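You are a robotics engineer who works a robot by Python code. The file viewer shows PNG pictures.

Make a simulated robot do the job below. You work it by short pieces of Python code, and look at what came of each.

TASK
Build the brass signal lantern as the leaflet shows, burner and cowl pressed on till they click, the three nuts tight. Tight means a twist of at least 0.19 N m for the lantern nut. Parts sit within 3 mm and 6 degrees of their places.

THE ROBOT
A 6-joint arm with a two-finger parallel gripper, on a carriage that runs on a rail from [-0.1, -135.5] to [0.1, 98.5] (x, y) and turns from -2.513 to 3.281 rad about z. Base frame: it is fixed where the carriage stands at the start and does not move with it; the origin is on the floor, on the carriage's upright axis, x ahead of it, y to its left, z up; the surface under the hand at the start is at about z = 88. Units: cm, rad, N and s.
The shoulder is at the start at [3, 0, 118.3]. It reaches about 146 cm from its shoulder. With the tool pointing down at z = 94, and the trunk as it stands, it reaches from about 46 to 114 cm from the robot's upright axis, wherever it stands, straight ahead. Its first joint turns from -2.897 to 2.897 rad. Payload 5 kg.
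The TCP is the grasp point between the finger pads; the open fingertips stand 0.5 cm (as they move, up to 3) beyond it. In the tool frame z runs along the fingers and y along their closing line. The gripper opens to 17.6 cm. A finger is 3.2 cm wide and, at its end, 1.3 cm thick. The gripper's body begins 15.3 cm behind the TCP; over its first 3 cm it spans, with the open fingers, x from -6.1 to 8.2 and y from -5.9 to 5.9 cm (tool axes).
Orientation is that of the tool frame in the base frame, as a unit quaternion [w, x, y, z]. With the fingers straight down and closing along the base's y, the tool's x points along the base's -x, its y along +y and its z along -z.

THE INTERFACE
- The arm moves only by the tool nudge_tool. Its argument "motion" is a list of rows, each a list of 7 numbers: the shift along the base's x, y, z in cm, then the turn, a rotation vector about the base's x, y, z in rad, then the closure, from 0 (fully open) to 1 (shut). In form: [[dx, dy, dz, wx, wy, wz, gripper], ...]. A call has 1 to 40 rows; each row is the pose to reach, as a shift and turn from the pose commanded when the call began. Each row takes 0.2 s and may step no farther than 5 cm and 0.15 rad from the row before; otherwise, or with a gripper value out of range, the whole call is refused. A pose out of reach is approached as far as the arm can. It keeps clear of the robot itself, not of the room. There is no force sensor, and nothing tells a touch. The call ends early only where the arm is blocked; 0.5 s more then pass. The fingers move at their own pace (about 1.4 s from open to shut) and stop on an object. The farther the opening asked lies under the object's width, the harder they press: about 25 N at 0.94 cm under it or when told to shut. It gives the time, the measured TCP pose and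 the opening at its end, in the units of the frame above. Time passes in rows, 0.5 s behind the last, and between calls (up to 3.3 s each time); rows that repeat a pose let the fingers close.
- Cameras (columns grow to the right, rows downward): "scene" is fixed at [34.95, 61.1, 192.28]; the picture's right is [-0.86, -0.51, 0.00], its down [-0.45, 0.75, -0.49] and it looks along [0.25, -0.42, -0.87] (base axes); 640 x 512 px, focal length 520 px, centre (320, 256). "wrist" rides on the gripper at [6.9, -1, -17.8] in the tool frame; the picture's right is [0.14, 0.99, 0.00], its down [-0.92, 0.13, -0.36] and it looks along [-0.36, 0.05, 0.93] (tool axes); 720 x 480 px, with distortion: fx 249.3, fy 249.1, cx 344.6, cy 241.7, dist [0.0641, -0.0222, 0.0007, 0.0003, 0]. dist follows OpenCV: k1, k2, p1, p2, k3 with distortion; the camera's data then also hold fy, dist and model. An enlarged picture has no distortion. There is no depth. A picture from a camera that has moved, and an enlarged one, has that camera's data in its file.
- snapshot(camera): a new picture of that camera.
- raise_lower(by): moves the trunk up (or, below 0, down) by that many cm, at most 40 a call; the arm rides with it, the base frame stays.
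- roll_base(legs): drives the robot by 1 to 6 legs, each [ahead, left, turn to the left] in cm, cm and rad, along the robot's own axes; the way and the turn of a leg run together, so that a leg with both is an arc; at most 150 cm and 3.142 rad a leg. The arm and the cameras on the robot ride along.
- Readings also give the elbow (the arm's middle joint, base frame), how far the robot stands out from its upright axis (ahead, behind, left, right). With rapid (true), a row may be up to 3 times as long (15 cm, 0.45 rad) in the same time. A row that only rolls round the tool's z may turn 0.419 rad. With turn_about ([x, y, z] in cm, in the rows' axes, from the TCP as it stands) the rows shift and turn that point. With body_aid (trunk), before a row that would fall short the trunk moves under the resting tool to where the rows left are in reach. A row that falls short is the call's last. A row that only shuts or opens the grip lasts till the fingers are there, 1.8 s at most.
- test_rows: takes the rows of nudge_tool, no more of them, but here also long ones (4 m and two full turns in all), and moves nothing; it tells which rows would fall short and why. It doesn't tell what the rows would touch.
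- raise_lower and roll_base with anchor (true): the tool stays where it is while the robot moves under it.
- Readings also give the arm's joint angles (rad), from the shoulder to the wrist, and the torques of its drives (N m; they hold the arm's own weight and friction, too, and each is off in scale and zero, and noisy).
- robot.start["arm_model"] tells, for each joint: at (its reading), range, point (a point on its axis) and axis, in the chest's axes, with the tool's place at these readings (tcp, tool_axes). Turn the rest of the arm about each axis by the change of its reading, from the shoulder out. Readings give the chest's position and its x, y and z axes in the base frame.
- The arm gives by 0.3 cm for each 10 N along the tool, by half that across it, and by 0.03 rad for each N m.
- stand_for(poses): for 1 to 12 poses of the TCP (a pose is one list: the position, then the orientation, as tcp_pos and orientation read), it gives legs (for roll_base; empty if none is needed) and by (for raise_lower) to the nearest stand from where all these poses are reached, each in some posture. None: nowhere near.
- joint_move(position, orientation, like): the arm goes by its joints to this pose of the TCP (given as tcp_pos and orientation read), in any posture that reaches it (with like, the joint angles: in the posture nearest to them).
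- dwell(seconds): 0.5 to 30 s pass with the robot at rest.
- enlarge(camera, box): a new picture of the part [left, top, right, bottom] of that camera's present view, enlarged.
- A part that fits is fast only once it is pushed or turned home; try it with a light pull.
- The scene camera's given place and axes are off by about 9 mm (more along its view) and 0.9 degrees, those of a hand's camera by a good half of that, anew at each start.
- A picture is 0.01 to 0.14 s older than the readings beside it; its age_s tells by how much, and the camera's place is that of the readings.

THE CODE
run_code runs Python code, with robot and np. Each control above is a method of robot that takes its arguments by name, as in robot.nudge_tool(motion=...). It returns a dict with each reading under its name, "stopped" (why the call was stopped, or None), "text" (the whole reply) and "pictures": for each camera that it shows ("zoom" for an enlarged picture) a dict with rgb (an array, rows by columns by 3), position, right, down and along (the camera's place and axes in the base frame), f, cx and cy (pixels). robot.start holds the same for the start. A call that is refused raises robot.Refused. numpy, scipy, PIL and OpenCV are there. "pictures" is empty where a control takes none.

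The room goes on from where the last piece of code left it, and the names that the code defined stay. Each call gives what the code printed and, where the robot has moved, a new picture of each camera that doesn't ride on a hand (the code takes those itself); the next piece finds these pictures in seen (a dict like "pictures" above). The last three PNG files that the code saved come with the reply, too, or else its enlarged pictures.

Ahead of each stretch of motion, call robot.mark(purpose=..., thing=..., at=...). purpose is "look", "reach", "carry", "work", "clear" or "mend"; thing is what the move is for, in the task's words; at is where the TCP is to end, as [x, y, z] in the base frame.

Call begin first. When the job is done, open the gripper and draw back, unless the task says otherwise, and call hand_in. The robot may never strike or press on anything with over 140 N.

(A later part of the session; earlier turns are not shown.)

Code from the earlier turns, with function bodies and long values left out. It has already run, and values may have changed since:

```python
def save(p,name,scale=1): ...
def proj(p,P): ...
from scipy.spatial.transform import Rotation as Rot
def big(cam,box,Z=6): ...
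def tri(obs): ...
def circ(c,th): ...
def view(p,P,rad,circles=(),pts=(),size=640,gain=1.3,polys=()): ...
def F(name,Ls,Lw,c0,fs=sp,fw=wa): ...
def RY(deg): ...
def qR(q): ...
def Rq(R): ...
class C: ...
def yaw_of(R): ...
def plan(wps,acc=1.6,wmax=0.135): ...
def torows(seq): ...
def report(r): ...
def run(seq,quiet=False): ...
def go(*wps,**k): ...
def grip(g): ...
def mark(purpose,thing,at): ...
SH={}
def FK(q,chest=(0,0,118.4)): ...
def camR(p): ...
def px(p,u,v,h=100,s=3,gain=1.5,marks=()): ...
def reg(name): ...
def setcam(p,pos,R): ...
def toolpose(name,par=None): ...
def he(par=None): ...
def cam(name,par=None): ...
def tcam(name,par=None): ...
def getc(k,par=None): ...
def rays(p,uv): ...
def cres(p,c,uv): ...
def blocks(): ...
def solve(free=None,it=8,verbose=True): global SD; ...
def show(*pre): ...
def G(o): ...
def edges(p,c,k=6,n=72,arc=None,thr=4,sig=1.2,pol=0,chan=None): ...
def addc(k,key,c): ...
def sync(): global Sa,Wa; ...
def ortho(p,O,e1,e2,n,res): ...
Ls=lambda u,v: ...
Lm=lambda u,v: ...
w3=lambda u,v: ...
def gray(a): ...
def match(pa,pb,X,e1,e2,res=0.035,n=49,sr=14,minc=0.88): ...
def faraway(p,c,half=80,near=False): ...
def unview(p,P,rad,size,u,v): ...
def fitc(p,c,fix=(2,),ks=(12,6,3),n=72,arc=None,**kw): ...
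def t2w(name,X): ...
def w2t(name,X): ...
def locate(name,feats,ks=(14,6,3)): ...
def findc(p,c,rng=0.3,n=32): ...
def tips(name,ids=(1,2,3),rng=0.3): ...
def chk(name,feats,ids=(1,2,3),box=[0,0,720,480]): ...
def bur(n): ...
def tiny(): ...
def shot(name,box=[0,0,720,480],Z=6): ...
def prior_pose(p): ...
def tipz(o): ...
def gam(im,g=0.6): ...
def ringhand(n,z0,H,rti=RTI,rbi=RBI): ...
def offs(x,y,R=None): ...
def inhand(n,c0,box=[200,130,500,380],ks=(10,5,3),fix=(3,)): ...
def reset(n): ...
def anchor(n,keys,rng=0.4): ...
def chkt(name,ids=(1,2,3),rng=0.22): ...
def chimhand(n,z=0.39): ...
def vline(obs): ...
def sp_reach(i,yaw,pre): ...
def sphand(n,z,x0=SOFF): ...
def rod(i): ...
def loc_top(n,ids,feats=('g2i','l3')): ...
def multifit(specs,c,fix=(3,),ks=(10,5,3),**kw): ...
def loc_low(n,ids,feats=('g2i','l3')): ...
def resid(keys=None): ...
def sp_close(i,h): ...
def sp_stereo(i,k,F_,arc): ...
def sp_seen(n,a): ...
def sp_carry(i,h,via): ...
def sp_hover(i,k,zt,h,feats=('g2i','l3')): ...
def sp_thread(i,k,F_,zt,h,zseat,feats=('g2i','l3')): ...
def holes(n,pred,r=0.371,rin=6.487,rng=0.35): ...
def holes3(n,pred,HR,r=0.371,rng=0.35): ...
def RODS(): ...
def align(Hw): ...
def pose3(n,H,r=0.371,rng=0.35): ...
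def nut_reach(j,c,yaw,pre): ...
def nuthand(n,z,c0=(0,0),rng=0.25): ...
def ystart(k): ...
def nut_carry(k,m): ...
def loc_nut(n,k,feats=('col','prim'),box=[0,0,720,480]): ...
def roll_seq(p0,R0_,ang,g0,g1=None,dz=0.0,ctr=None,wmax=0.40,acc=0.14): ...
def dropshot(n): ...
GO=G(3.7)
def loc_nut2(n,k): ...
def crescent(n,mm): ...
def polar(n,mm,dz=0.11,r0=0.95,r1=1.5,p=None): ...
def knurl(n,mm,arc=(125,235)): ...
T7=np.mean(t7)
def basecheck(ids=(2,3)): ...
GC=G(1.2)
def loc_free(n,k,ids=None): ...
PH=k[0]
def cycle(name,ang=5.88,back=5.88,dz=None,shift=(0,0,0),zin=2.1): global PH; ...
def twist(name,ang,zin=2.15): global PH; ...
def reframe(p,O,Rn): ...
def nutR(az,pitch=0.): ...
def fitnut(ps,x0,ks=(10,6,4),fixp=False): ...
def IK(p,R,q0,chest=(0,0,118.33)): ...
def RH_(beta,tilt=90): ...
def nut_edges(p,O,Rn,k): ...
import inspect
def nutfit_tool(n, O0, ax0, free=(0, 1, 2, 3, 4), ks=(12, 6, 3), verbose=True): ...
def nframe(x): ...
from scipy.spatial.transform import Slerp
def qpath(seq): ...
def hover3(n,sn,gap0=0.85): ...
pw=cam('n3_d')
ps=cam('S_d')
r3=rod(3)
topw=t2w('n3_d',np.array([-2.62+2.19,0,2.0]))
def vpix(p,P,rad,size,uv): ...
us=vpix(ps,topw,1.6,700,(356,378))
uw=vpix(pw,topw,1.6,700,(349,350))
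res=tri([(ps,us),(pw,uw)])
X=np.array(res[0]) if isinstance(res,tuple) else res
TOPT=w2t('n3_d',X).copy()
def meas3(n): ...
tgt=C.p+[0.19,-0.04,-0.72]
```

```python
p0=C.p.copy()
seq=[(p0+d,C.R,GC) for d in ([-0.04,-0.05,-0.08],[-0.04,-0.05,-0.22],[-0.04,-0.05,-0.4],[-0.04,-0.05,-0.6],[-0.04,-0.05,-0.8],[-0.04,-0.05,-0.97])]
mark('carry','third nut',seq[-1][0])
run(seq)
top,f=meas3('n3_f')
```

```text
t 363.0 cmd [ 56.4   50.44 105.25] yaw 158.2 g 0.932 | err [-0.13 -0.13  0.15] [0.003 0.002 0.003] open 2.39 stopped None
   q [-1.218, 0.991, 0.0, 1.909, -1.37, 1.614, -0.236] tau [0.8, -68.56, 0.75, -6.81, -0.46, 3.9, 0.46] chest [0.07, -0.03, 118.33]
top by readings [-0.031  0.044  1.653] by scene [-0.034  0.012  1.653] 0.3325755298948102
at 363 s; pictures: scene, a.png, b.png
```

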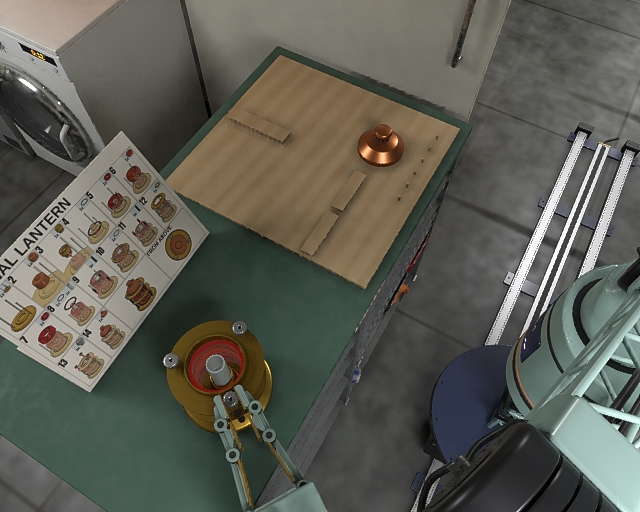

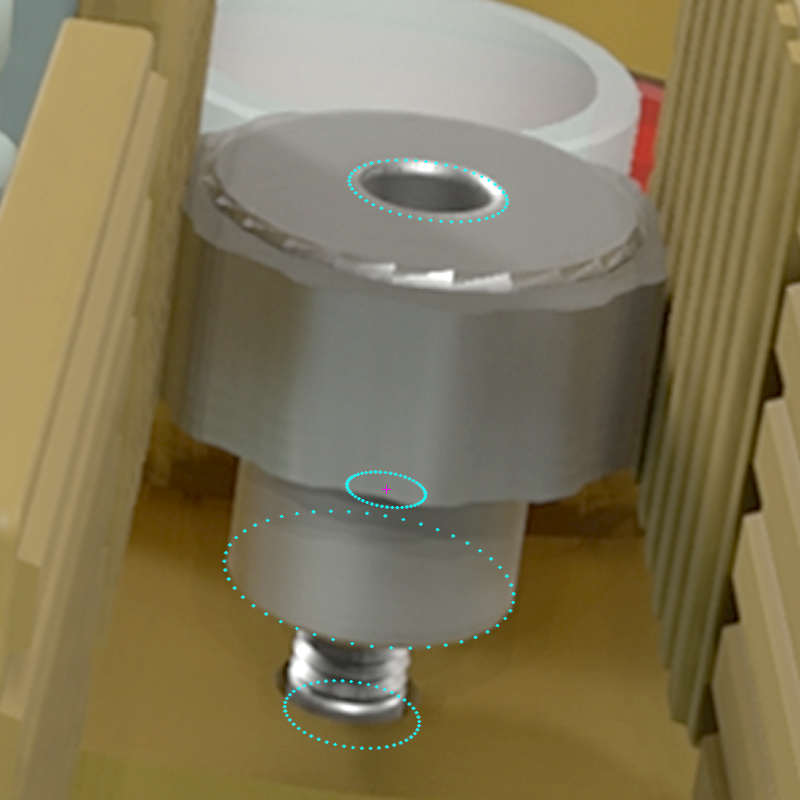

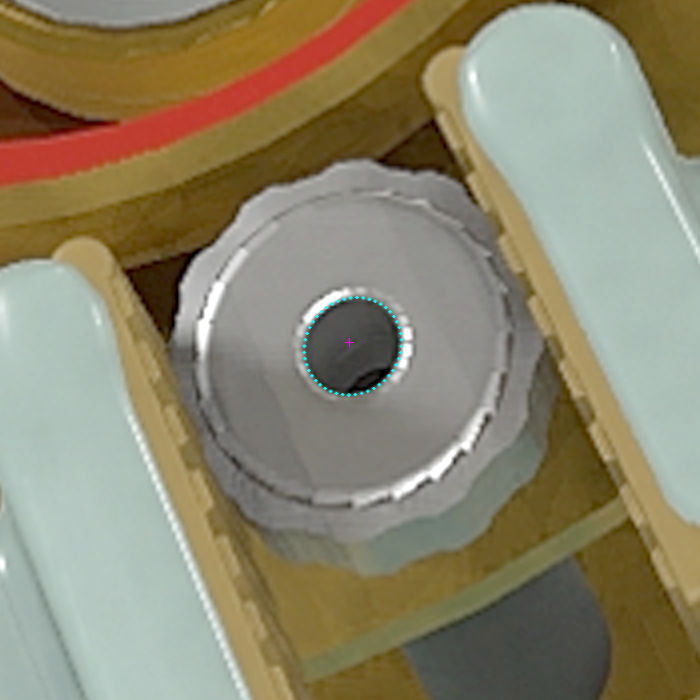

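```python
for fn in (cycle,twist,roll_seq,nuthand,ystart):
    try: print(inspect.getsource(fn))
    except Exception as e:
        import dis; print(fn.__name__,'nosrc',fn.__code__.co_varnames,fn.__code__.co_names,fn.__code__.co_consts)
print('ystart',ystart(3),'PH',PH)
for k in SH:
    if k.startswith('n2') or k.startswith('n1'):
        s=SH[k]
        if 'cmd' in s: print(k,np.round(s['cmd'][0] if isinstance(s['cmd'],(tuple,list)) and not np.isscalar(s['cmd'][0]) else s['cmd'],2),s['open'],np.round(s['j'][6],2))
tiny()
```

```text
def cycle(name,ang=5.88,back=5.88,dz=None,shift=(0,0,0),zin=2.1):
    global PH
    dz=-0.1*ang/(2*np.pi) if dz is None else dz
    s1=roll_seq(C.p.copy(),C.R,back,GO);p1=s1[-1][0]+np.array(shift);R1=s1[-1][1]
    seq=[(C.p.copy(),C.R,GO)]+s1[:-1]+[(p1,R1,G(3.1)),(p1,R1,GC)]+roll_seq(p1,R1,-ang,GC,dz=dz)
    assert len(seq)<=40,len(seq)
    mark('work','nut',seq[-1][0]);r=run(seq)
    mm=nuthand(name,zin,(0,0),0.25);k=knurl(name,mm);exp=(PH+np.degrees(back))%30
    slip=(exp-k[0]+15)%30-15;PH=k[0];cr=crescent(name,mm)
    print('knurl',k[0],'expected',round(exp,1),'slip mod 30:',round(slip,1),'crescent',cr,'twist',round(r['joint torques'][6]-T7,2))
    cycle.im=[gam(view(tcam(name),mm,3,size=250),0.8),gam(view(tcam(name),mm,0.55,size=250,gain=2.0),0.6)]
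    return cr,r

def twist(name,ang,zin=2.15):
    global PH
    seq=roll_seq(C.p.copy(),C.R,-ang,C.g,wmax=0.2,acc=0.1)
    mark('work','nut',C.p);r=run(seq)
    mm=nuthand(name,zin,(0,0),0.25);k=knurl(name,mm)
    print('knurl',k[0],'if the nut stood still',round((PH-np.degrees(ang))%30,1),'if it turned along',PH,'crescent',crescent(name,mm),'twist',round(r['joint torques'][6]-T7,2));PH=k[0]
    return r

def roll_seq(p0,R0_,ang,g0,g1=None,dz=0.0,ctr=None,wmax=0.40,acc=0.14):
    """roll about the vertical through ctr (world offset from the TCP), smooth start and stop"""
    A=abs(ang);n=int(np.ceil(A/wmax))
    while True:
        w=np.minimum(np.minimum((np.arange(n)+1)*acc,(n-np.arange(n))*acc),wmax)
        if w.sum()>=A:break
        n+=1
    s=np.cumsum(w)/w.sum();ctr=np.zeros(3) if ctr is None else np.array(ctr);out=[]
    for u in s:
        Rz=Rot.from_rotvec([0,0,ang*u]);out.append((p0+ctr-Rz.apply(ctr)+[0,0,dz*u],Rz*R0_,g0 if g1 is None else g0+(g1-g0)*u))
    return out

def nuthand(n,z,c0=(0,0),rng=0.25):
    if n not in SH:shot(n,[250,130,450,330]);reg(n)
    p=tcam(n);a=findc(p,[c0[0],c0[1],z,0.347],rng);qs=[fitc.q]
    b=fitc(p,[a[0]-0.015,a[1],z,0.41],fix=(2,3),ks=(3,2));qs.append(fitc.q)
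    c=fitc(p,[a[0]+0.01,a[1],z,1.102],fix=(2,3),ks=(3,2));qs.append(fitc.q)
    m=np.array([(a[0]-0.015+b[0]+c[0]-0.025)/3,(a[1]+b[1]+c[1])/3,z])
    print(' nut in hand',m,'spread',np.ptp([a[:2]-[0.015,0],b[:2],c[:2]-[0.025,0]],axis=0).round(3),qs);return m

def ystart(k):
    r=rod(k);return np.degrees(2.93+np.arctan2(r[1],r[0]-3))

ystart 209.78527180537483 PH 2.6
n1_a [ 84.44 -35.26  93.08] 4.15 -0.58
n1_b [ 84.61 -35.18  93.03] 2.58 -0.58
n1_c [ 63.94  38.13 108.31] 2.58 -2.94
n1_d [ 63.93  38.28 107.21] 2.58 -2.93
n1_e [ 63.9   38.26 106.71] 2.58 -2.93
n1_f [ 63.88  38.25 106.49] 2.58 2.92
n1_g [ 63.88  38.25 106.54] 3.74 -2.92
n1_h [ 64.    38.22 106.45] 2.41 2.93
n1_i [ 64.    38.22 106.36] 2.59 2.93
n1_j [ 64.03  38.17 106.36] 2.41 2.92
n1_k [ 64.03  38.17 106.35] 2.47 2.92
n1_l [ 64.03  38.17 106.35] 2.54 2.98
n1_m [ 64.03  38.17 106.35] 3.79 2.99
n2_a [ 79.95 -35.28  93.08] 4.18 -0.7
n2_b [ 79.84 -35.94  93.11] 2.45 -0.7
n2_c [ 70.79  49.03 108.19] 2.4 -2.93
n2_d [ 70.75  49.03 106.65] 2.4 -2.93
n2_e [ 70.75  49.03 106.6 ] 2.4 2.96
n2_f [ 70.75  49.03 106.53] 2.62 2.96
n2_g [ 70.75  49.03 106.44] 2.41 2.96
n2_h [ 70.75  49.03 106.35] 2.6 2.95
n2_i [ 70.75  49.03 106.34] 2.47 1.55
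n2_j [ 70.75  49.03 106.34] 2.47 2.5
at 363 s; pictures: z.png
```

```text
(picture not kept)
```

```python
Rv=RY(ystart(3))
p0=C.p+[0,0,-0.08]
hv=np.array([r3[0]+0.03,r3[1]+0.14,108.7])
Rm=Slerp([0,1],Rot.concatenate([C.R,Rv]))(0.5)
print('rot',np.degrees((Rv*C.R.inv()).magnitude()))
pre=[(p0,C.R,GC),(p0,C.R,GO)]
sv=(C.p.copy(),C.g); C.p=p0; C.g=GO
s2=plan([dict(p=p0+[0,0,3.2],R=C.R,g=GO),dict(p=(p0+hv)/2*[1,1,0]+[0,0,110.5],R=Rm,g=GO),dict(p=hv,R=Rv,g=GO)])
C.p,C.g=sv
seq=pre+s2
Q=qpath(seq)
for (pp,RR,g),q in zip(seq,Q):
    cs=np.array([pp+RR.apply([sx*1.7,sy*3.1,tz]) for sx in(-1,1) for sy in(-1,1) for tz in (2.95,-1.5)])
    print(np.round(pp,1),q.round(2),'low',cs[:,2].min().round(1))
t=robot.test_rows(motion=torows(seq)); print(t['text'][:300])
tiny()
```

```text
rot 105.2844555123517
[ 56.4  50.4 105.2] [-1.22  1.    0.    1.9  -1.37  1.62 -0.24] low 103.5
[ 56.4  50.4 105.2] [-1.22  1.    0.    1.9  -1.37  1.62 -0.24] low 103.5
[ 56.4  50.4 105.9] [-1.22  0.99  0.    1.91 -1.37  1.62 -0.24] low 104.2
[ 56.4  50.4 106.7] [-1.22  0.97  0.    1.92 -1.38  1.61 -0.26] low 105.0
[ 56.4  50.4 107.2] [-1.22  0.94  0.    1.93 -1.38  1.58 -0.28] low 105.3
[ 56.5  50.4 108. ] [-1.22  0.9   0.    1.97 -1.4   1.52 -0.33] low 105.9
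[ 56.6  50.3 108.7] [-1.21  0.83  0.    2.01 -1.42  1.42 -0.4 ] low 106.2
[ 56.7  50.2 109.2] [-1.2   0.77  0.    2.05 -1.44  1.31 -0.48] low 106.3
[ 56.8  50.2 109.5] [-1.18  0.7   0.    2.08 -1.45  1.19 -0.58] low 106.3
[ 56.9  50.1 109.7] [-1.15  0.65  0.    2.1  -1.44  1.07 -0.69] low 106.2
[ 57.   50.  109.9] [-1.12  0.59  0.    2.11 -1.41  0.95 -0.81] low 106.2
[ 57.2  50.  110. ] [-1.08  0.55  0.    2.11 -1.36  0.84 -0.97] low 106.1
[ 57.3  49.9 110. ] [-1.04  0.51  0.    2.09 -1.26  0.73 -1.16] low 106.0
[ 57.4  49.8 109.9] [-0.99  0.49  0.    2.07 -1.12  0.64 -1.4 ] low 105.9
[ 57.5  49.8 109.8] [-0.94  0.47  0.    2.04 -0.91  0.58 -1.69] low 105.8
[ 57.6  49.7 109.6] [-0.89  0.47  0.    2.   -0.67  0.56 -2.02] low 105.8
[ 57.7  49.6 109.3] [-0.84  0.48  0.    1.95 -0.42  0.58 -2.34] low 105.7
[ 57.8  49.6 109.1] [-0.79  0.5   0.    1.9  -0.21  0.65 -2.62] low 105.7
[ 57.9  49.5 108.9] [-0.76  0.52  0.    1.85 -0.08  0.72 -2.81] low 105.7
[ 58.   49.5 108.7] [-0.74  0.53  0.    1.82 -0.02  0.78 -2.9 ] low 105.7
[ 58.   49.5 108.7] [-0.73  0.54  0.    1.81  0.    0.79 -2.93] low 105.8
would fall short: row 12, 13, 14, 15, 16, 17, 18, 19, 20, 21 (row 12: the arm would meet the robot's body; short by 0.1 cm and 0.105 rad; another posture of the arm reaches the last pose; with body_aid the robot looks for a place from which the rows are in reach)
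at 363 s; pictures: scene, z.png
```

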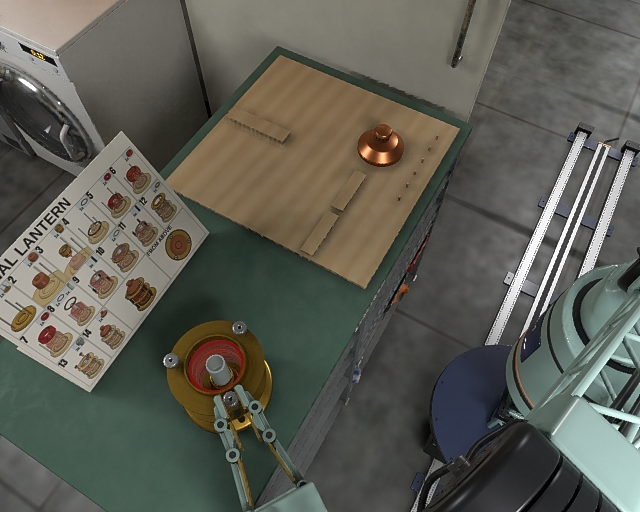

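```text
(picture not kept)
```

```python
def mk(mids):
    sv=(C.p.copy(),C.g); C.p=p0; C.g=GO
    s2=plan([dict(p=p0+[0,0,3.2],R=C.R,g=GO)]+mids+[dict(p=hv,R=Rv,g=GO)])
    C.p,C.g=sv
    return pre+s2
pm=(p0+hv)/2*[1,1,0]+[0,0,110.5]
opts={
 'A':[dict(p=pm,R=RH_(-32,45),g=GO),dict(p=hv+[0,0,1.0],R=RY(160),g=GO)],
 'B':[dict(p=pm,R=RH_(-10,55),g=GO)],
 'C':[dict(p=pm,R=RH_(20,60),g=GO)],
 'D':[dict(p=pm,R=RH_(-50,45),g=GO),dict(p=hv+[0,0,1.0],R=RY(160),g=GO)],
 'E':[dict(p=pm,R=RH_(-32,30),g=GO)],
}
for k,m in opts.items():
    seq=mk(m); Q=qpath(seq)
    t=robot.test_rows(motion=torows(seq)); print(k,len(seq),np.abs(np.diff(Q,axis=0)).max(0).round(2),t['text'][:260])
    import re
    mm=re.search(r'row (\d+)',t['text'])
    if mm: i=int(mm.group(1)); print('    ',Q[i-2].round(2),Q[i-1].round(2))
tiny()
```

```text
A 24 [0.06 0.07 0.   0.02 0.19 0.11 0.25] every row is in reach
B 21 [0.05 0.07 0.   0.06 0.3  0.13 0.4 ] would fall short: row 11, 12, 13, 14, 15, 16, 17, 18, 19, 20, 21 (row 11: the arm would meet the robot's body; short by 0.1 cm and 0.087 rad; another posture of the arm reaches the last pose; with body_aid the robot looks for a place from which the rows are in
     [-1.14  0.61  0.    2.15 -1.52  1.01 -0.5 ] [-1.1   0.56  0.    2.16 -1.52  0.87 -0.6 ]
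C 22 [0.06 0.06 0.   0.09 0.83 0.19 0.87] every row is in reach
D 26 [0.05 0.05 0.   0.03 0.12 0.08 0.22] every row is in reach
E 23 [0.05 0.07 0.   0.02 0.12 0.11 0.23] every row is in reach
at 363 s; pictures: scene, z.png
```

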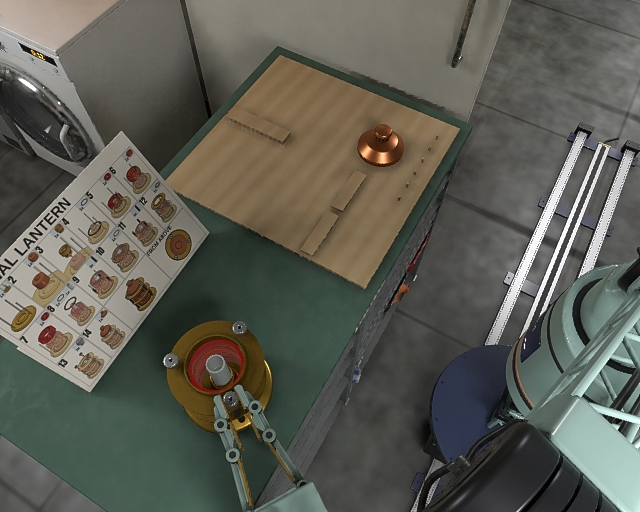

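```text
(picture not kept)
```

```python
seq=mk([dict(p=pm,R=RH_(-42,32),g=GO)]); Q=qpath(seq)
low=[]
for (pp,RR,g),q in zip(seq,Q):
    cs=np.array([pp+RR.apply([sx*1.7,sy*3.1,tz]) for sx in(-1,1) for sy in(-1,1) for tz in (2.95,-1.5)])
    low.append(cs[:,2].min())
print(len(seq),np.round(low,1)); print(Q[:,:2].round(2).tolist())
t=robot.test_rows(motion=torows(seq)); print(t['text'][:200])
assert 'every row' in t['text'] and min(low[5:])>105.4
mark('clear','third nut',hv)
run(seq)
shot('n3_g'); reg('n3_g')
SH['S_g']=big('scene',[150,310,280,440],6)
p=tcam('n3_g')
ex=w2t('n3_g',r3+[0,0,1.47]); print(ex)
save(gam(view(p,ex,3.5,pts=[ex],circles=[[*ex,1.1]],size=800)),'v.png')
save(gam(view(cam('S_g'),r3+[0,0,1.47],4,pts=[r3+[0,0,1.47]],size=800)),'s.png')
```

```text
23 [103.5 103.5 104.3 105.  105.4 105.9 106.3 106.4 106.5 106.5 106.6 106.6 106.5 106.4 106.3 106.1 106.  105.9 105.8 105.8 105.7 105.7 105.8]
[[-1.22, 1.0], [-1.22, 1.0], [-1.22, 0.99], [-1.22, 0.97], [-1.21, 0.94], [-1.21, 0.89], [-1.19, 0.82], [-1.17, 0.76], [-1.14, 0.71], [-1.1, 0.66], [-1.06, 0.62], [-1.02, 0.58], [-0.97, 0.55], [-0.94, 0.53], [-0.91, 0.52], [-0.88, 0.51], [-0.85, 0.5], [-0.82, 0.5], [-0.79, 0.51], [-0.77, 0.52], [-0.75, 0.53], [-0.74, 0.54], [-0.73, 0.54]]
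every row is in reach
t 368.4 cmd [ 57.98  49.46 108.7 ] yaw -150.2 g 0.790 | err [-0.01 -0.16  0.11] [-0.004 -0.001  0.002] open 3.68 stopped None
   q [-0.733, 0.538, 0.0, 1.808, -0.003, 0.798, -2.927] tau [0.39, -57.7, 1.33, -17.74, 0.14, 0.4, 0.41] chest [0.05, -0.06, 118.33]
[-0.009 -0.05   3.997]
at 368 s; pictures: scene, v.png, s.png
```

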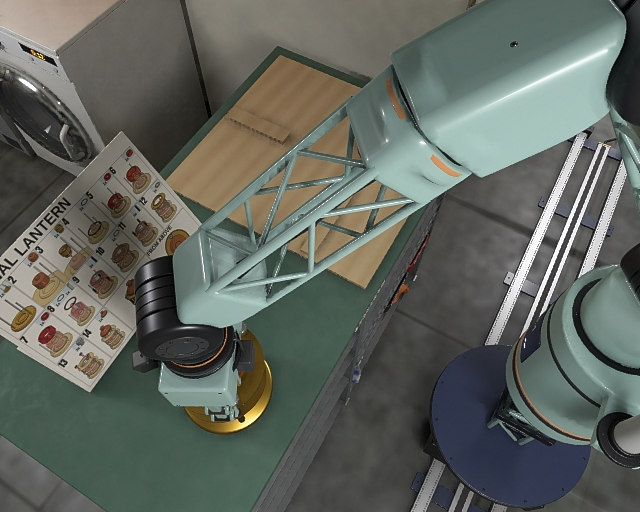

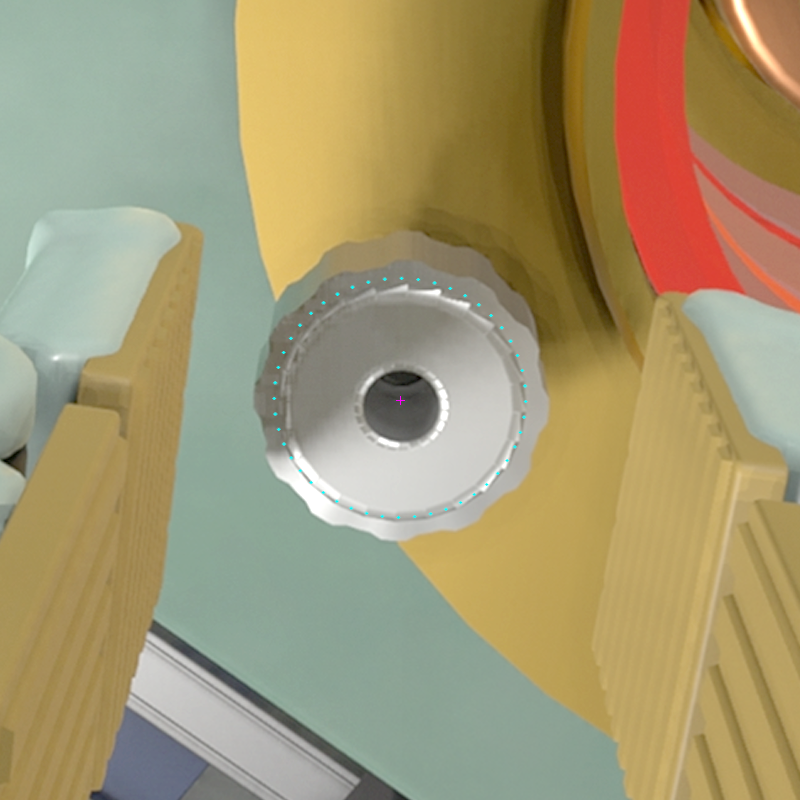

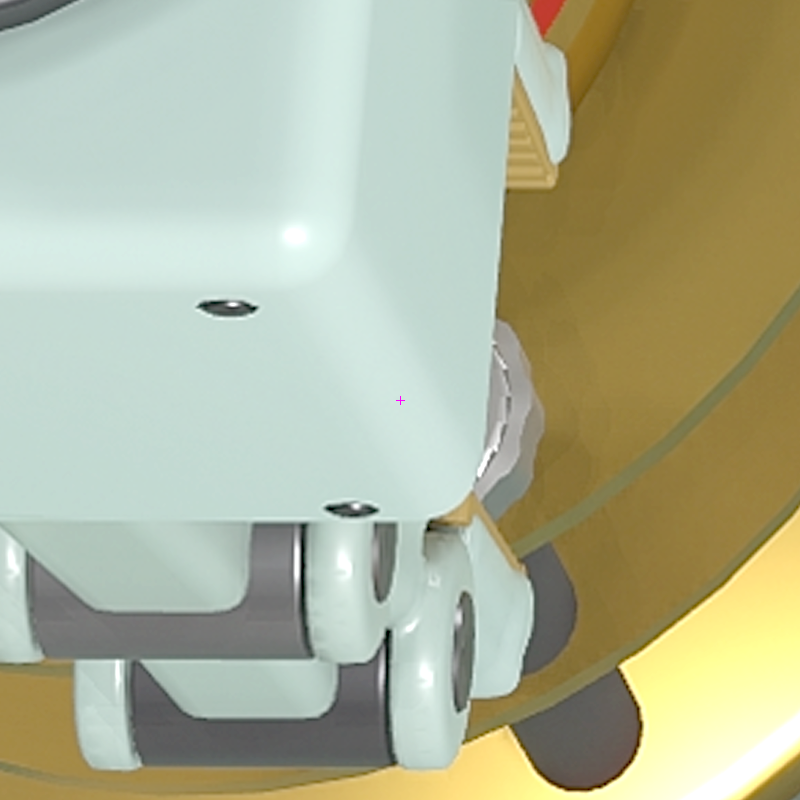

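```python
m=nuthand('n3_g',4.0,(0,-0.05),0.25); print('crescent',crescent('n3_g',m))
d=toolpose('n3_g')[1].apply([m[0],m[1],0]); print(d)
tgt=np.array([C.p[0]+d[0],C.p[1]+d[1],106.85])
mark('reach','third nut',tgt)
go(dict(p=tgt,R=C.R,g=GO,v=1.0))
m=nuthand('n3_h',2.1,(0,0),0.25); print('crescent',crescent('n3_h',m),'knurl',knurl('n3_h',m))
print(toolpose('n3_h')[1].apply([m[0],m[1],0]))
save(gam(view(tcam('n3_h'),m,3.5,pts=[[0,0,2.1]],circles=[[*m,1.1]],size=700)),'v.png')
```

```text
nut in hand [-0.08  -0.029  4.   ] spread [0.016 0.02 ] [(32, 29, 0.42), (68, 58, 0.59), (61, 48, 0.42)]
crescent 0.2
[-0.084 -0.015 -0.   ]
t 369.3 cmd [ 57.89  49.44 106.85] yaw -150.2 g 0.790 | err [-0.   -0.08  0.01] [-0.004 -0.001  0.002] open 3.73 stopped None
   q [-0.733, 0.555, 0.0, 1.824, -0.005, 0.764, -2.925] tau [1.16, -60.02, 0.7, -17.53, 0.22, 0.52, 0.45] chest [0.07, -0.05, 118.33]
 nut in hand [ 0.069 -0.057  2.1  ] spread [0.026 0.02 ] [(32, 27, 0.52), (71, 66, 0.48), (64, 57, 0.68)]
crescent 0.23 knurl (np.float64(24.6), np.float64(0.03), np.float64(1.266))
[ 0.032  0.083 -0.   ]
at 369 s; pictures: scene, v.png
```

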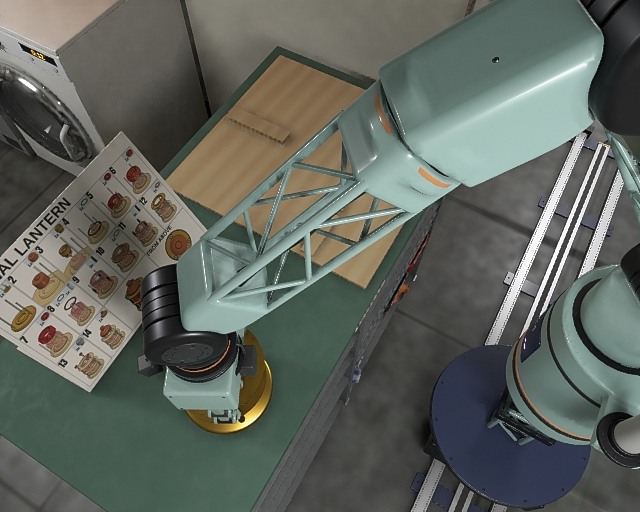

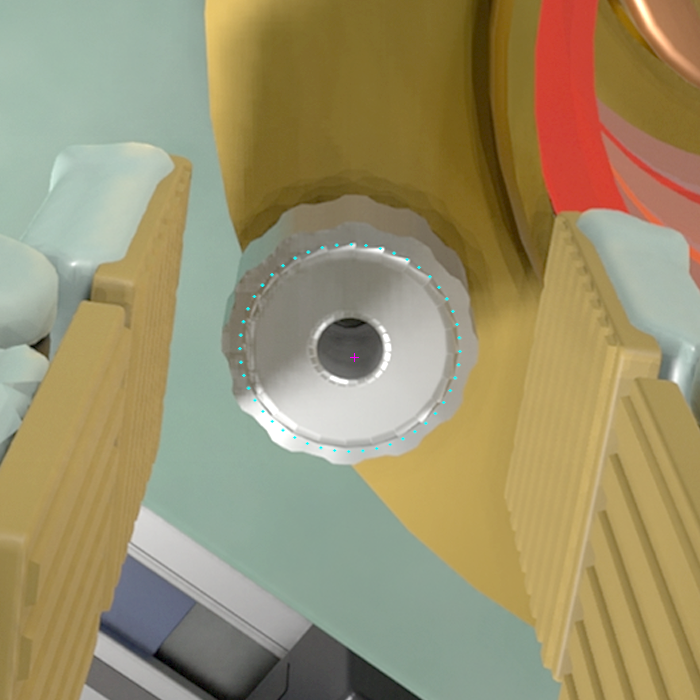

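```python
try:
    loc_free('n3_h2',6,ids=[])
except Exception as e:
    print('ERR',e)
pw=cam('n3_h2'); 
m=nuthand('n3_h2',2.1,(0.06,-0.05),0.25)
o=np.array(pw['position']); X=t2w('n3_h2',m); dvec=(X-o)/np.linalg.norm(X-o)
s=((r3-o)[:2]@dvec[:2])/(dvec[:2]@dvec[:2]); T=o+s*dvec
print('top on rod axis',T,T-r3,'in tool',w2t('n3_h2',T),'rod in tool',w2t('n3_h2',r3+[0,0,1.4]))
save(gam(view(pw,[62,46.5,103],10,circles=[getc('col'),getc('prim')],pts=[rod(1)+[0,0,0.88],rod(2)+[0,0,0.88],T],size=1000)),'w.png')
```

```text
n3_h2 tool [ 57.95  49.24 106.9 ] -cmd [ 0.05 -0.2   0.05] [-0.004 -0.001 -0.001] [np.float64(0.2), np.float64(0.3)]
 nut in hand [ 0.063 -0.06   2.1  ] spread [0.025 0.018] [(32, 27, 0.47), (68, 64, 0.47), (61, 56, 0.51)]
top on rod axis [ 57.958  49.304 104.74 ] [ 0.01  -0.013  1.37 ] in tool [ 0.043 -0.057  2.158] rod in tool [ 0.04  -0.073  2.127]
at 369 s; pictures: w.png
```

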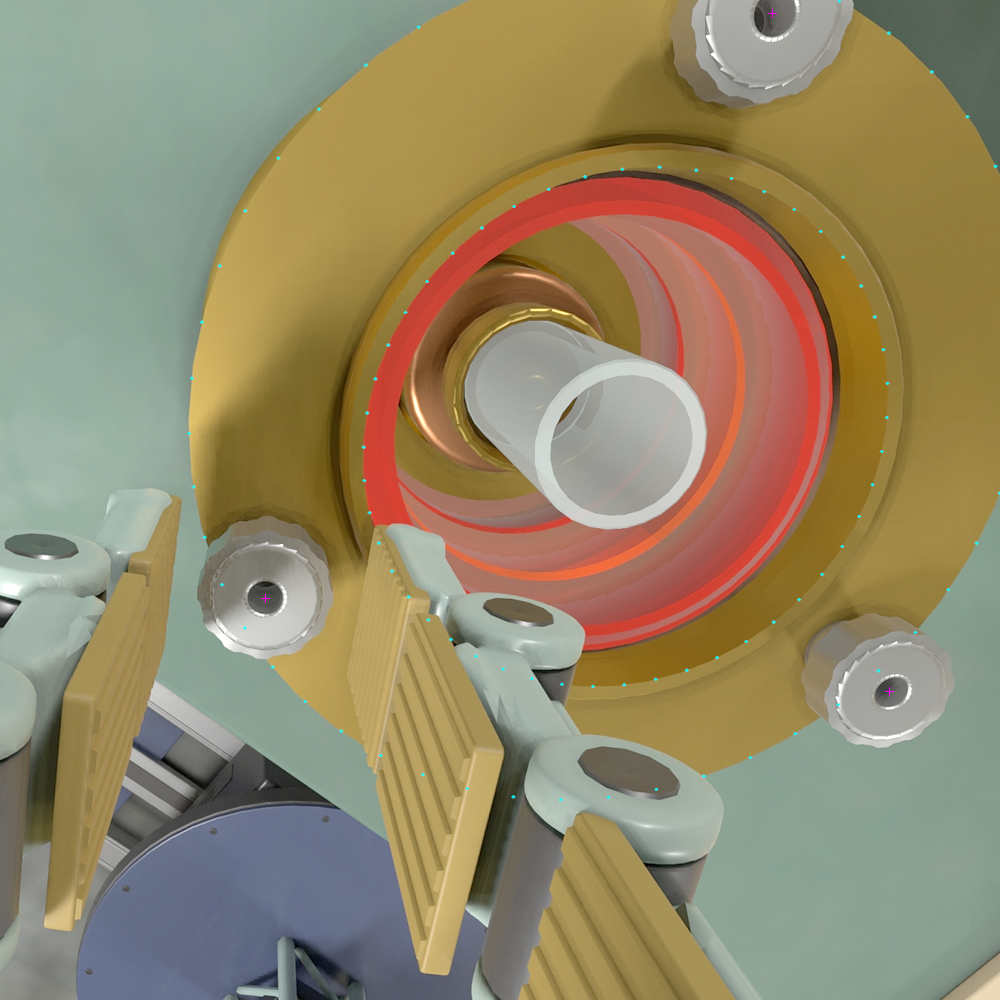

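```python
p1=C.p+[0.0,0.07,-0.1]
seq=[(p1,C.R,G(3.1)),(p1,C.R,GC)]+roll_seq(p1,C.R,-5.86,GC,dz=-0.2)
mark('work','nut',seq[-1][0]); r=run(seq)
m=nuthand('n3_i',2.1,(0,0),0.25); k=knurl('n3_i',m); PH=k[0]
print('knurl',k,'crescent',crescent('n3_i',m),'twist',round(r['joint torques'][6]-T7,2))
save(np.hstack([gam(view(tcam('n3_i'),m,3,size=500),0.8),gam(view(tcam('n3_i'),m,0.55,size=500,gain=2.0),0.6)]),'v.png')
```

```text
t 374.4 cmd [ 57.89  49.51 106.55] yaw -126.0 g 0.932 | err [ 0.06 -0.14  0.18] [-0.003  0.001 -0.003] open 2.57 stopped None
   q [-0.731, 0.559, 0.0, 1.824, 0.0, 0.763, 2.934] tau [2.17, -56.78, 1.06, -17.55, 0.0, -0.35, 0.57] chest [0.04, -0.08, 118.33]
 nut in hand [-0.022  0.007  2.1  ] spread [0.043 0.013] [(32, 32, 0.51), (65, 51, 0.47), (59, 49, 0.89)]
knurl (np.float64(24.2), np.float64(0.031), np.float64(1.261)) crescent 0.23 twist 0.08
at 374 s; pictures: scene, v.png
```

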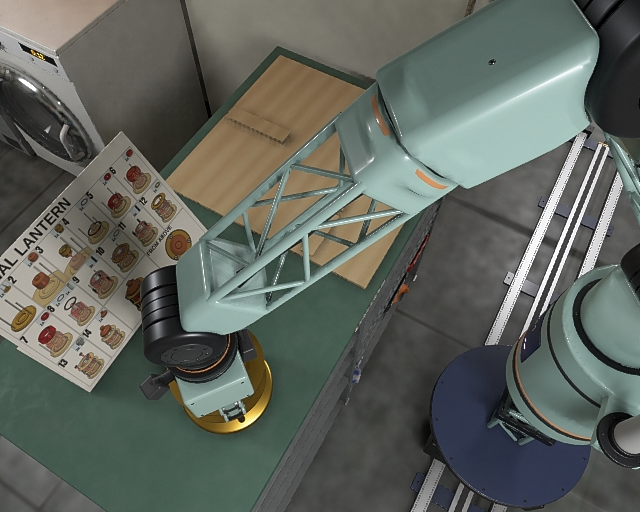

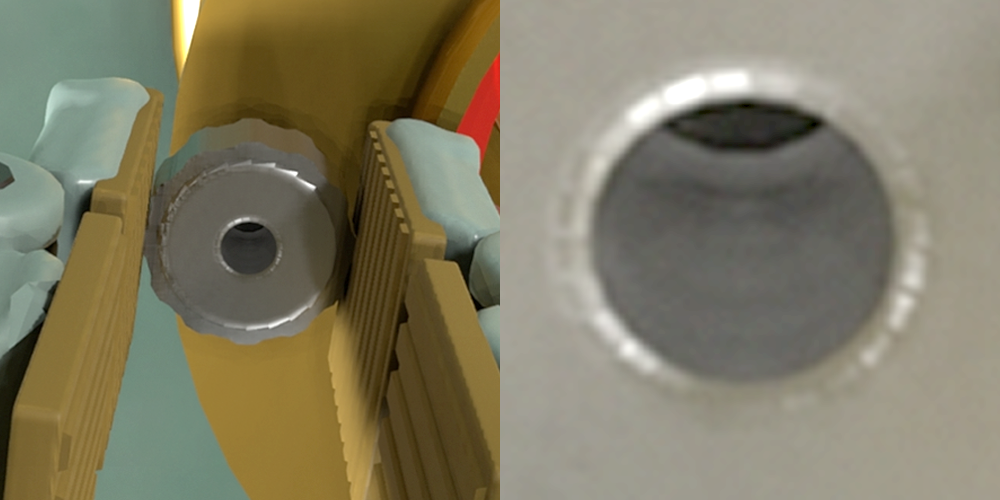

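```python
cr,r=cycle('n3_j',5.86,5.86,dz=-0.2,shift=(0,0,0.14))
save(np.hstack(cycle.im),'v.png',2)
```

```text
t 384.5 cmd [ 57.89  49.51 106.49] yaw -126.0 g 0.932 | err [ 0.07 -0.12  0.03] [-0.003  0.001 -0.003] open 2.41 stopped None
   q [-0.733, 0.56, 0.0, 1.826, -0.002, 0.757, 2.934] tau [0.79, -59.21, 2.09, -14.9, 0.46, 1.52, 0.2] chest [0.07, -0.04, 118.33]
 nut in hand [-0.099 -0.004  2.1  ] spread [0.031 0.01 ] [(32, 32, 0.52), (59, 53, 0.42), (53, 44, 0.9)]
knurl 6.8 expected 30.0 slip mod 30: -6.8 crescent 0.2 twist -0.29
at 384 s; pictures: scene, v.png
```

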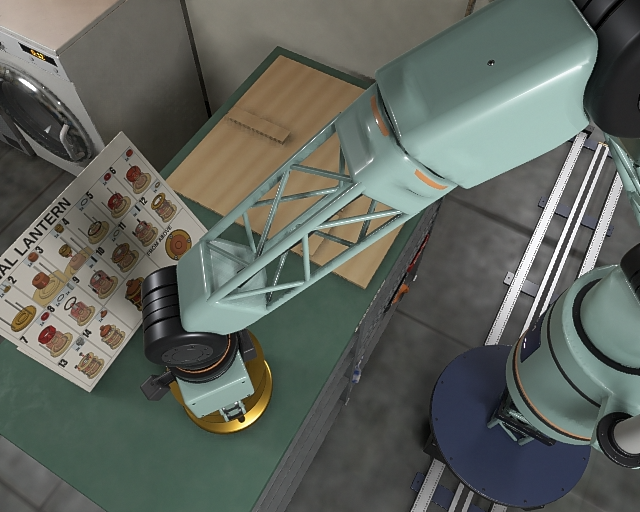

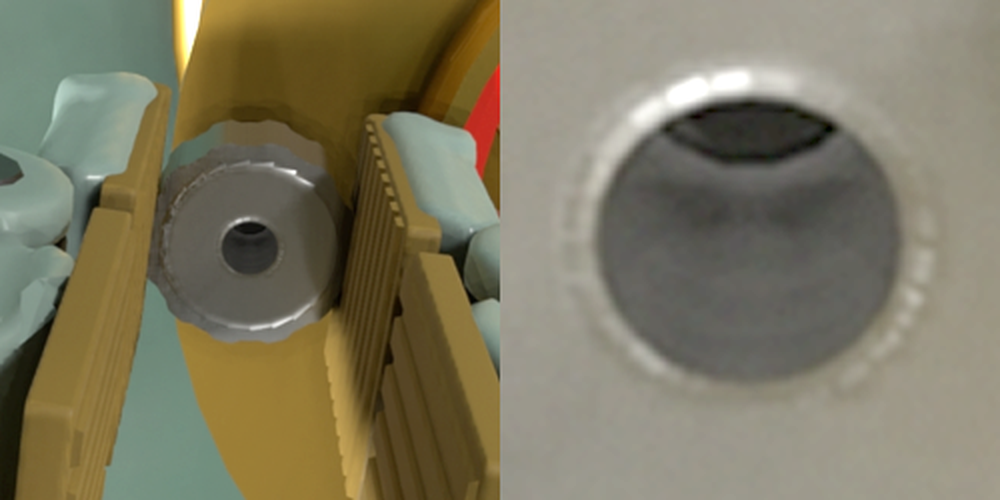

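```python
cr,r=cycle('n3_k',5.86,5.86,shift=(-0.02,0,0.04),zin=2.0)
im1=np.hstack(cycle.im)
if cr>0.145:
    cr,r=cycle('n3_l',5.86,5.86,shift=(0,0,0.04),zin=2.03)
    im1=np.vstack([im1,np.hstack(cycle.im)])
save(im1,'v.png',2)
```

```text
t 394.2 cmd [ 57.87  49.51 106.44] yaw -126.0 g 0.932 | err [ 0.03 -0.17  0.01] [-0.004 -0.    -0.005] open 2.6 stopped None
   q [-0.735, 0.56, 0.0, 1.826, -0.005, 0.757, 2.943] tau [-1.95, -58.98, 1.4, -17.03, 0.97, 0.27, 0.16] chest [0.07, -0.06, 118.33]
 nut in hand [-0.012  0.003  2.   ] spread [0.021 0.021] [(32, 32, 0.57), (72, 64, 0.8), (57, 44, 0.92)]
knurl 12.2 expected 12.6 slip mod 30: 0.4 crescent 0.165 twist -0.33
t 404.2 cmd [ 57.87  49.51 106.38] yaw -126.0 g 0.932 | err [-0.   -0.21  0.04] [-0.002 -0.001 -0.005] open 2.39 stopped None
   q [-0.733, 0.56, 0.0, 1.829, -0.002, 0.752, 2.936] tau [0.7, -58.72, 0.24, -17.66, 0.34, 0.86, 0.55] chest [0.04, -0.06, 118.33]
 nut in hand [0.036 0.002 2.03 ] spread [0.033 0.021] [(32, 32, 0.55), (68, 54, 0.57), (52, 41, 1.07)]
knurl 23.0 expected 18.0 slip mod 30: -5.0 crescent 0.135 twist 0.06
at 404 s; pictures: scene, v.png
```

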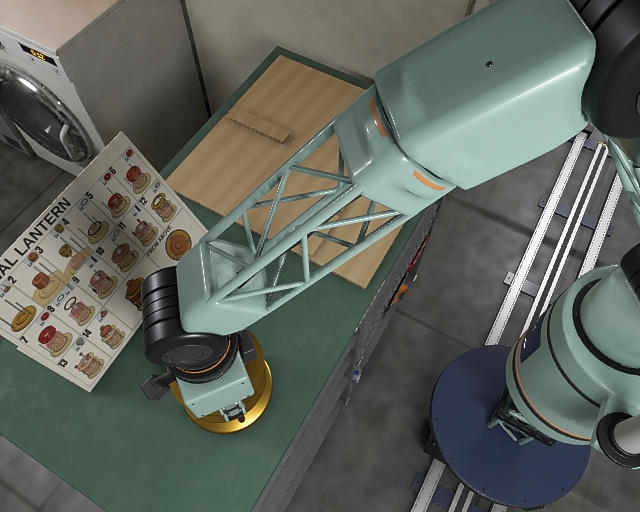

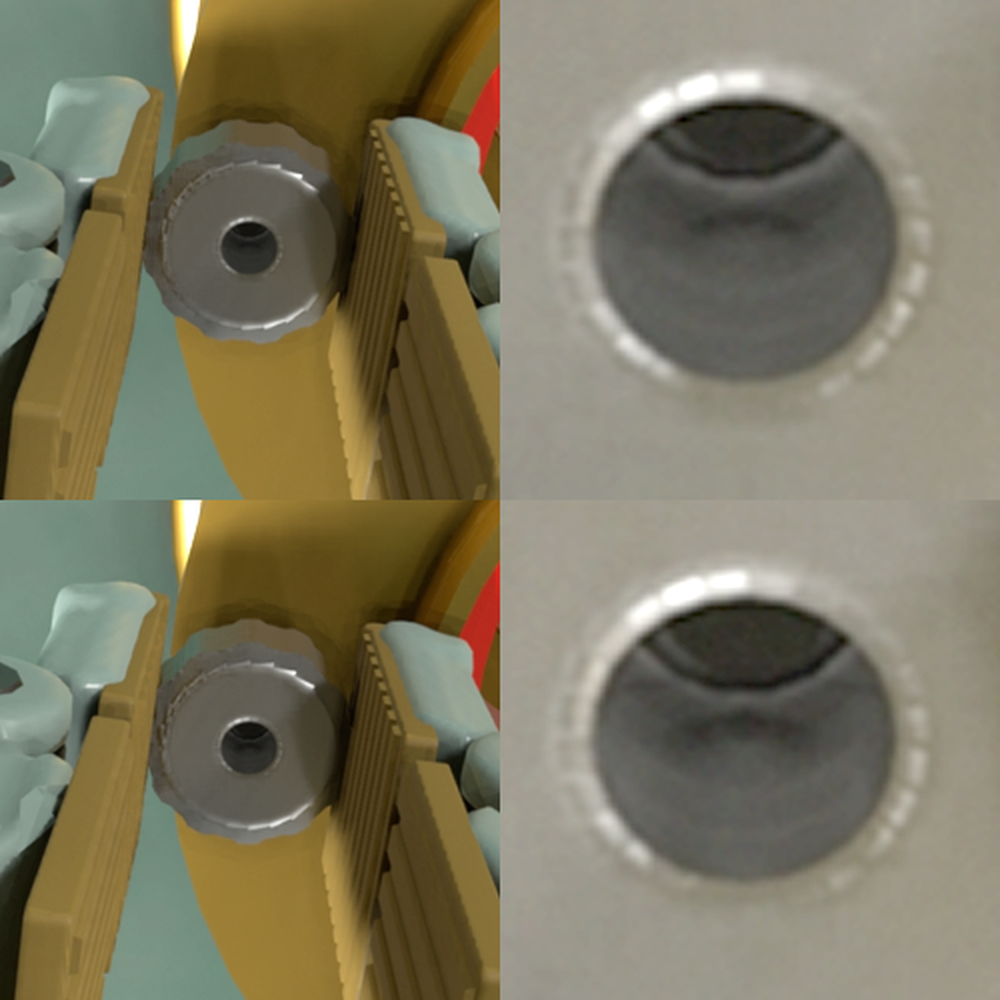

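```python
cr,r=cycle('n3_m',4.7,5.86,shift=(0.01,0.02,0.04),zin=2.1)
save(np.hstack(cycle.im),'v.png',2)
```

```text
t 413.7 cmd [ 57.88  49.53 106.35] yaw -59.5 g 0.932 | err [ 0.1  -0.13  0.06] [ 0.003 -0.002 -0.004] open 2.52 stopped None
   q [-0.733, 0.559, 0.0, 1.831, 0.002, 0.749, 1.775] tau [-0.06, -58.99, 1.24, -15.16, 0.22, 1.31, 0.24] chest [0.07, -0.04, 118.33]
 nut in hand [-0.128 -0.009  2.1  ] spread [0.029 0.003] [(32, 32, 0.7), (56, 48, 0.5), (58, 50, 0.49)]
knurl 30.0 expected 28.8 slip mod 30: -1.2 crescent 0.1 twist -0.25
at 414 s; pictures: scene, v.png
```

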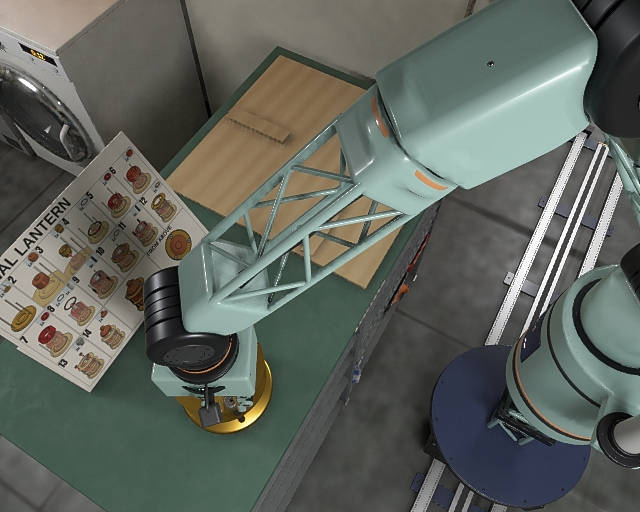

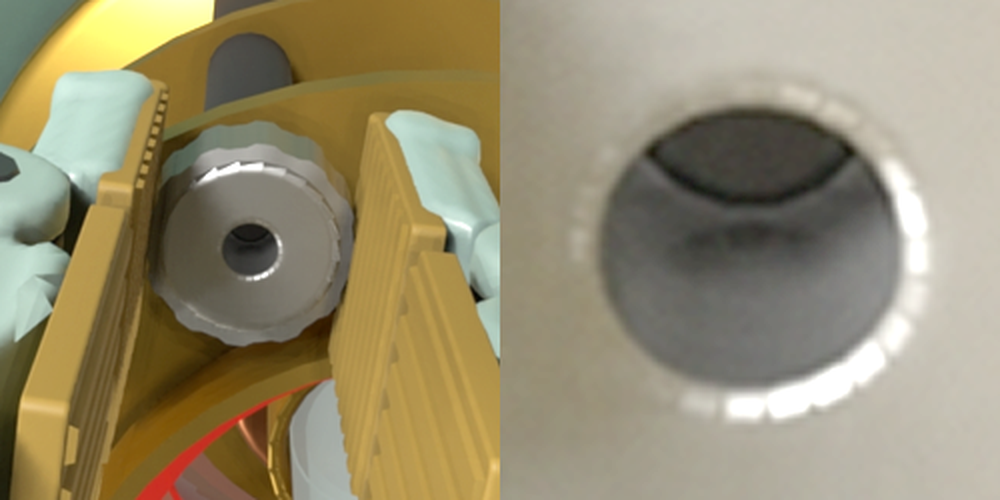

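```python
r=twist('n3_n',0.96)
m=nuthand('n3_n',2.15)
save(np.hstack([gam(view(tcam('n3_n'),m,3,size=500),0.8),gam(view(tcam('n3_n'),m,0.55,size=500,gain=2.0),0.6)]),'v.png')
```

```text
t 415.3 cmd [ 57.88  49.53 106.35] yaw -114.5 g 0.932 | err [ 0.01 -0.15 -0.02] [-0.002 -0.001  0.003] open 2.41 stopped None
   q [-0.733, 0.562, 0.0, 1.826, -0.003, 0.756, 2.73] tau [-1.19, -62.45, 1.02, -15.44, 1.23, 0.24, 0.56] chest [0.08, -0.04, 118.32]
 nut in hand [-0.097  0.003  2.15 ] spread [0.012 0.004] [(32, 32, 0.31), (72, 65, 0.52), (54, 37, 0.86)]
knurl 6.2 if the nut stood still 5.0 if it turned along 30.0 crescent 0.11 twist 0.07
 nut in hand [-0.097  0.003  2.15 ] spread [0.012 0.004] [(32, 32, 0.31), (72, 65, 0.52), (54, 37, 0.86)]
at 415 s; pictures: scene, v.png
```

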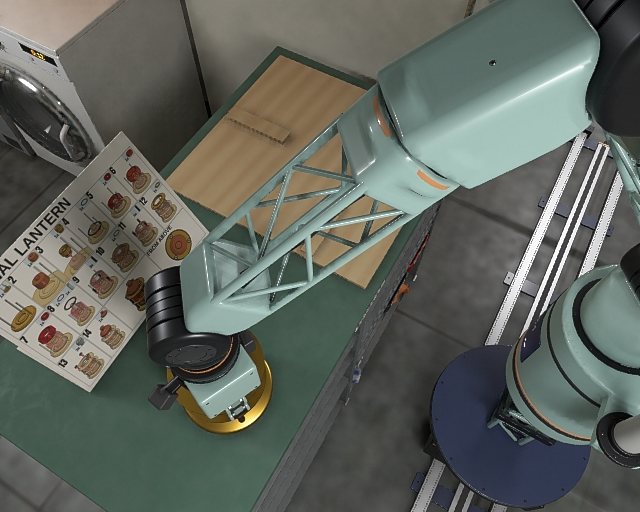

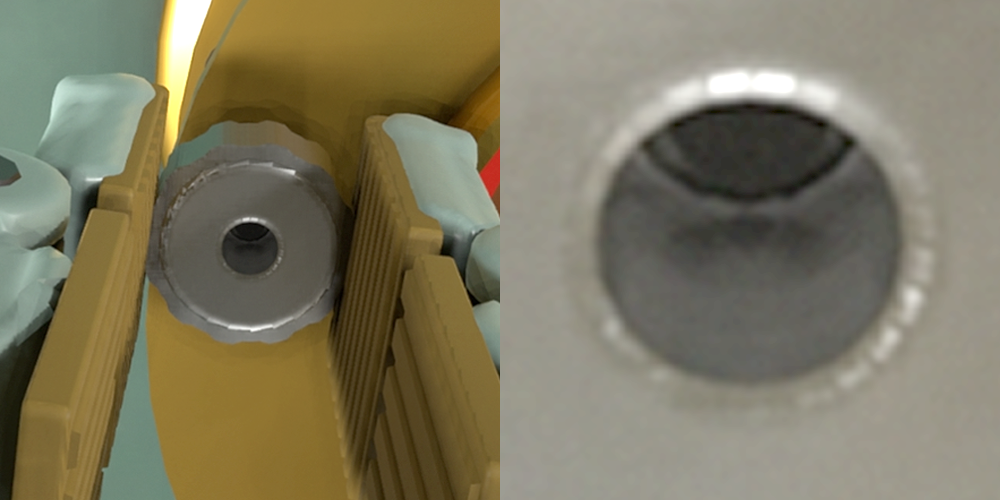

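```python
print(C.last["joints allow a turn about the tool's z of"])
r=twist('n3_o',0.24)
m=nuthand('n3_o',2.15)
save(np.hstack([gam(view(tcam('n3_o'),m,3,size=500),0.8),gam(view(tcam('n3_o'),m,0.55,size=500,gain=2.0),0.6)]),'v.png')
```

```text
[0.175, -5.76]
t 416.2 cmd [ 57.88  49.53 106.35] yaw -128.3 g 0.932 | err [ 0.03 -0.15 -0.03] [ 0.001 -0.006  0.004] open 2.53 stopped None
   q [-0.735, 0.559, 0.0, 1.831, -0.005, 0.747, 2.974] tau [-0.97, -58.87, 1.08, -16.31, 0.91, 0.65, 0.53] chest [0.07, -0.05, 118.33]
 nut in hand [-0.125  0.019  2.15 ] spread [0.039 0.016] [(32, 32, 0.57), (66, 56, 0.45), (59, 46, 0.88)]
knurl 22.9 if the nut stood still 22.4 if it turned along 6.2 crescent 0.115 twist 0.04
 nut in hand [-0.125  0.019  2.15 ] spread [0.039 0.016] [(32, 32, 0.57), (66, 56, 0.45), (59, 46, 0.88)]
at 416 s; pictures: scene, v.png
```

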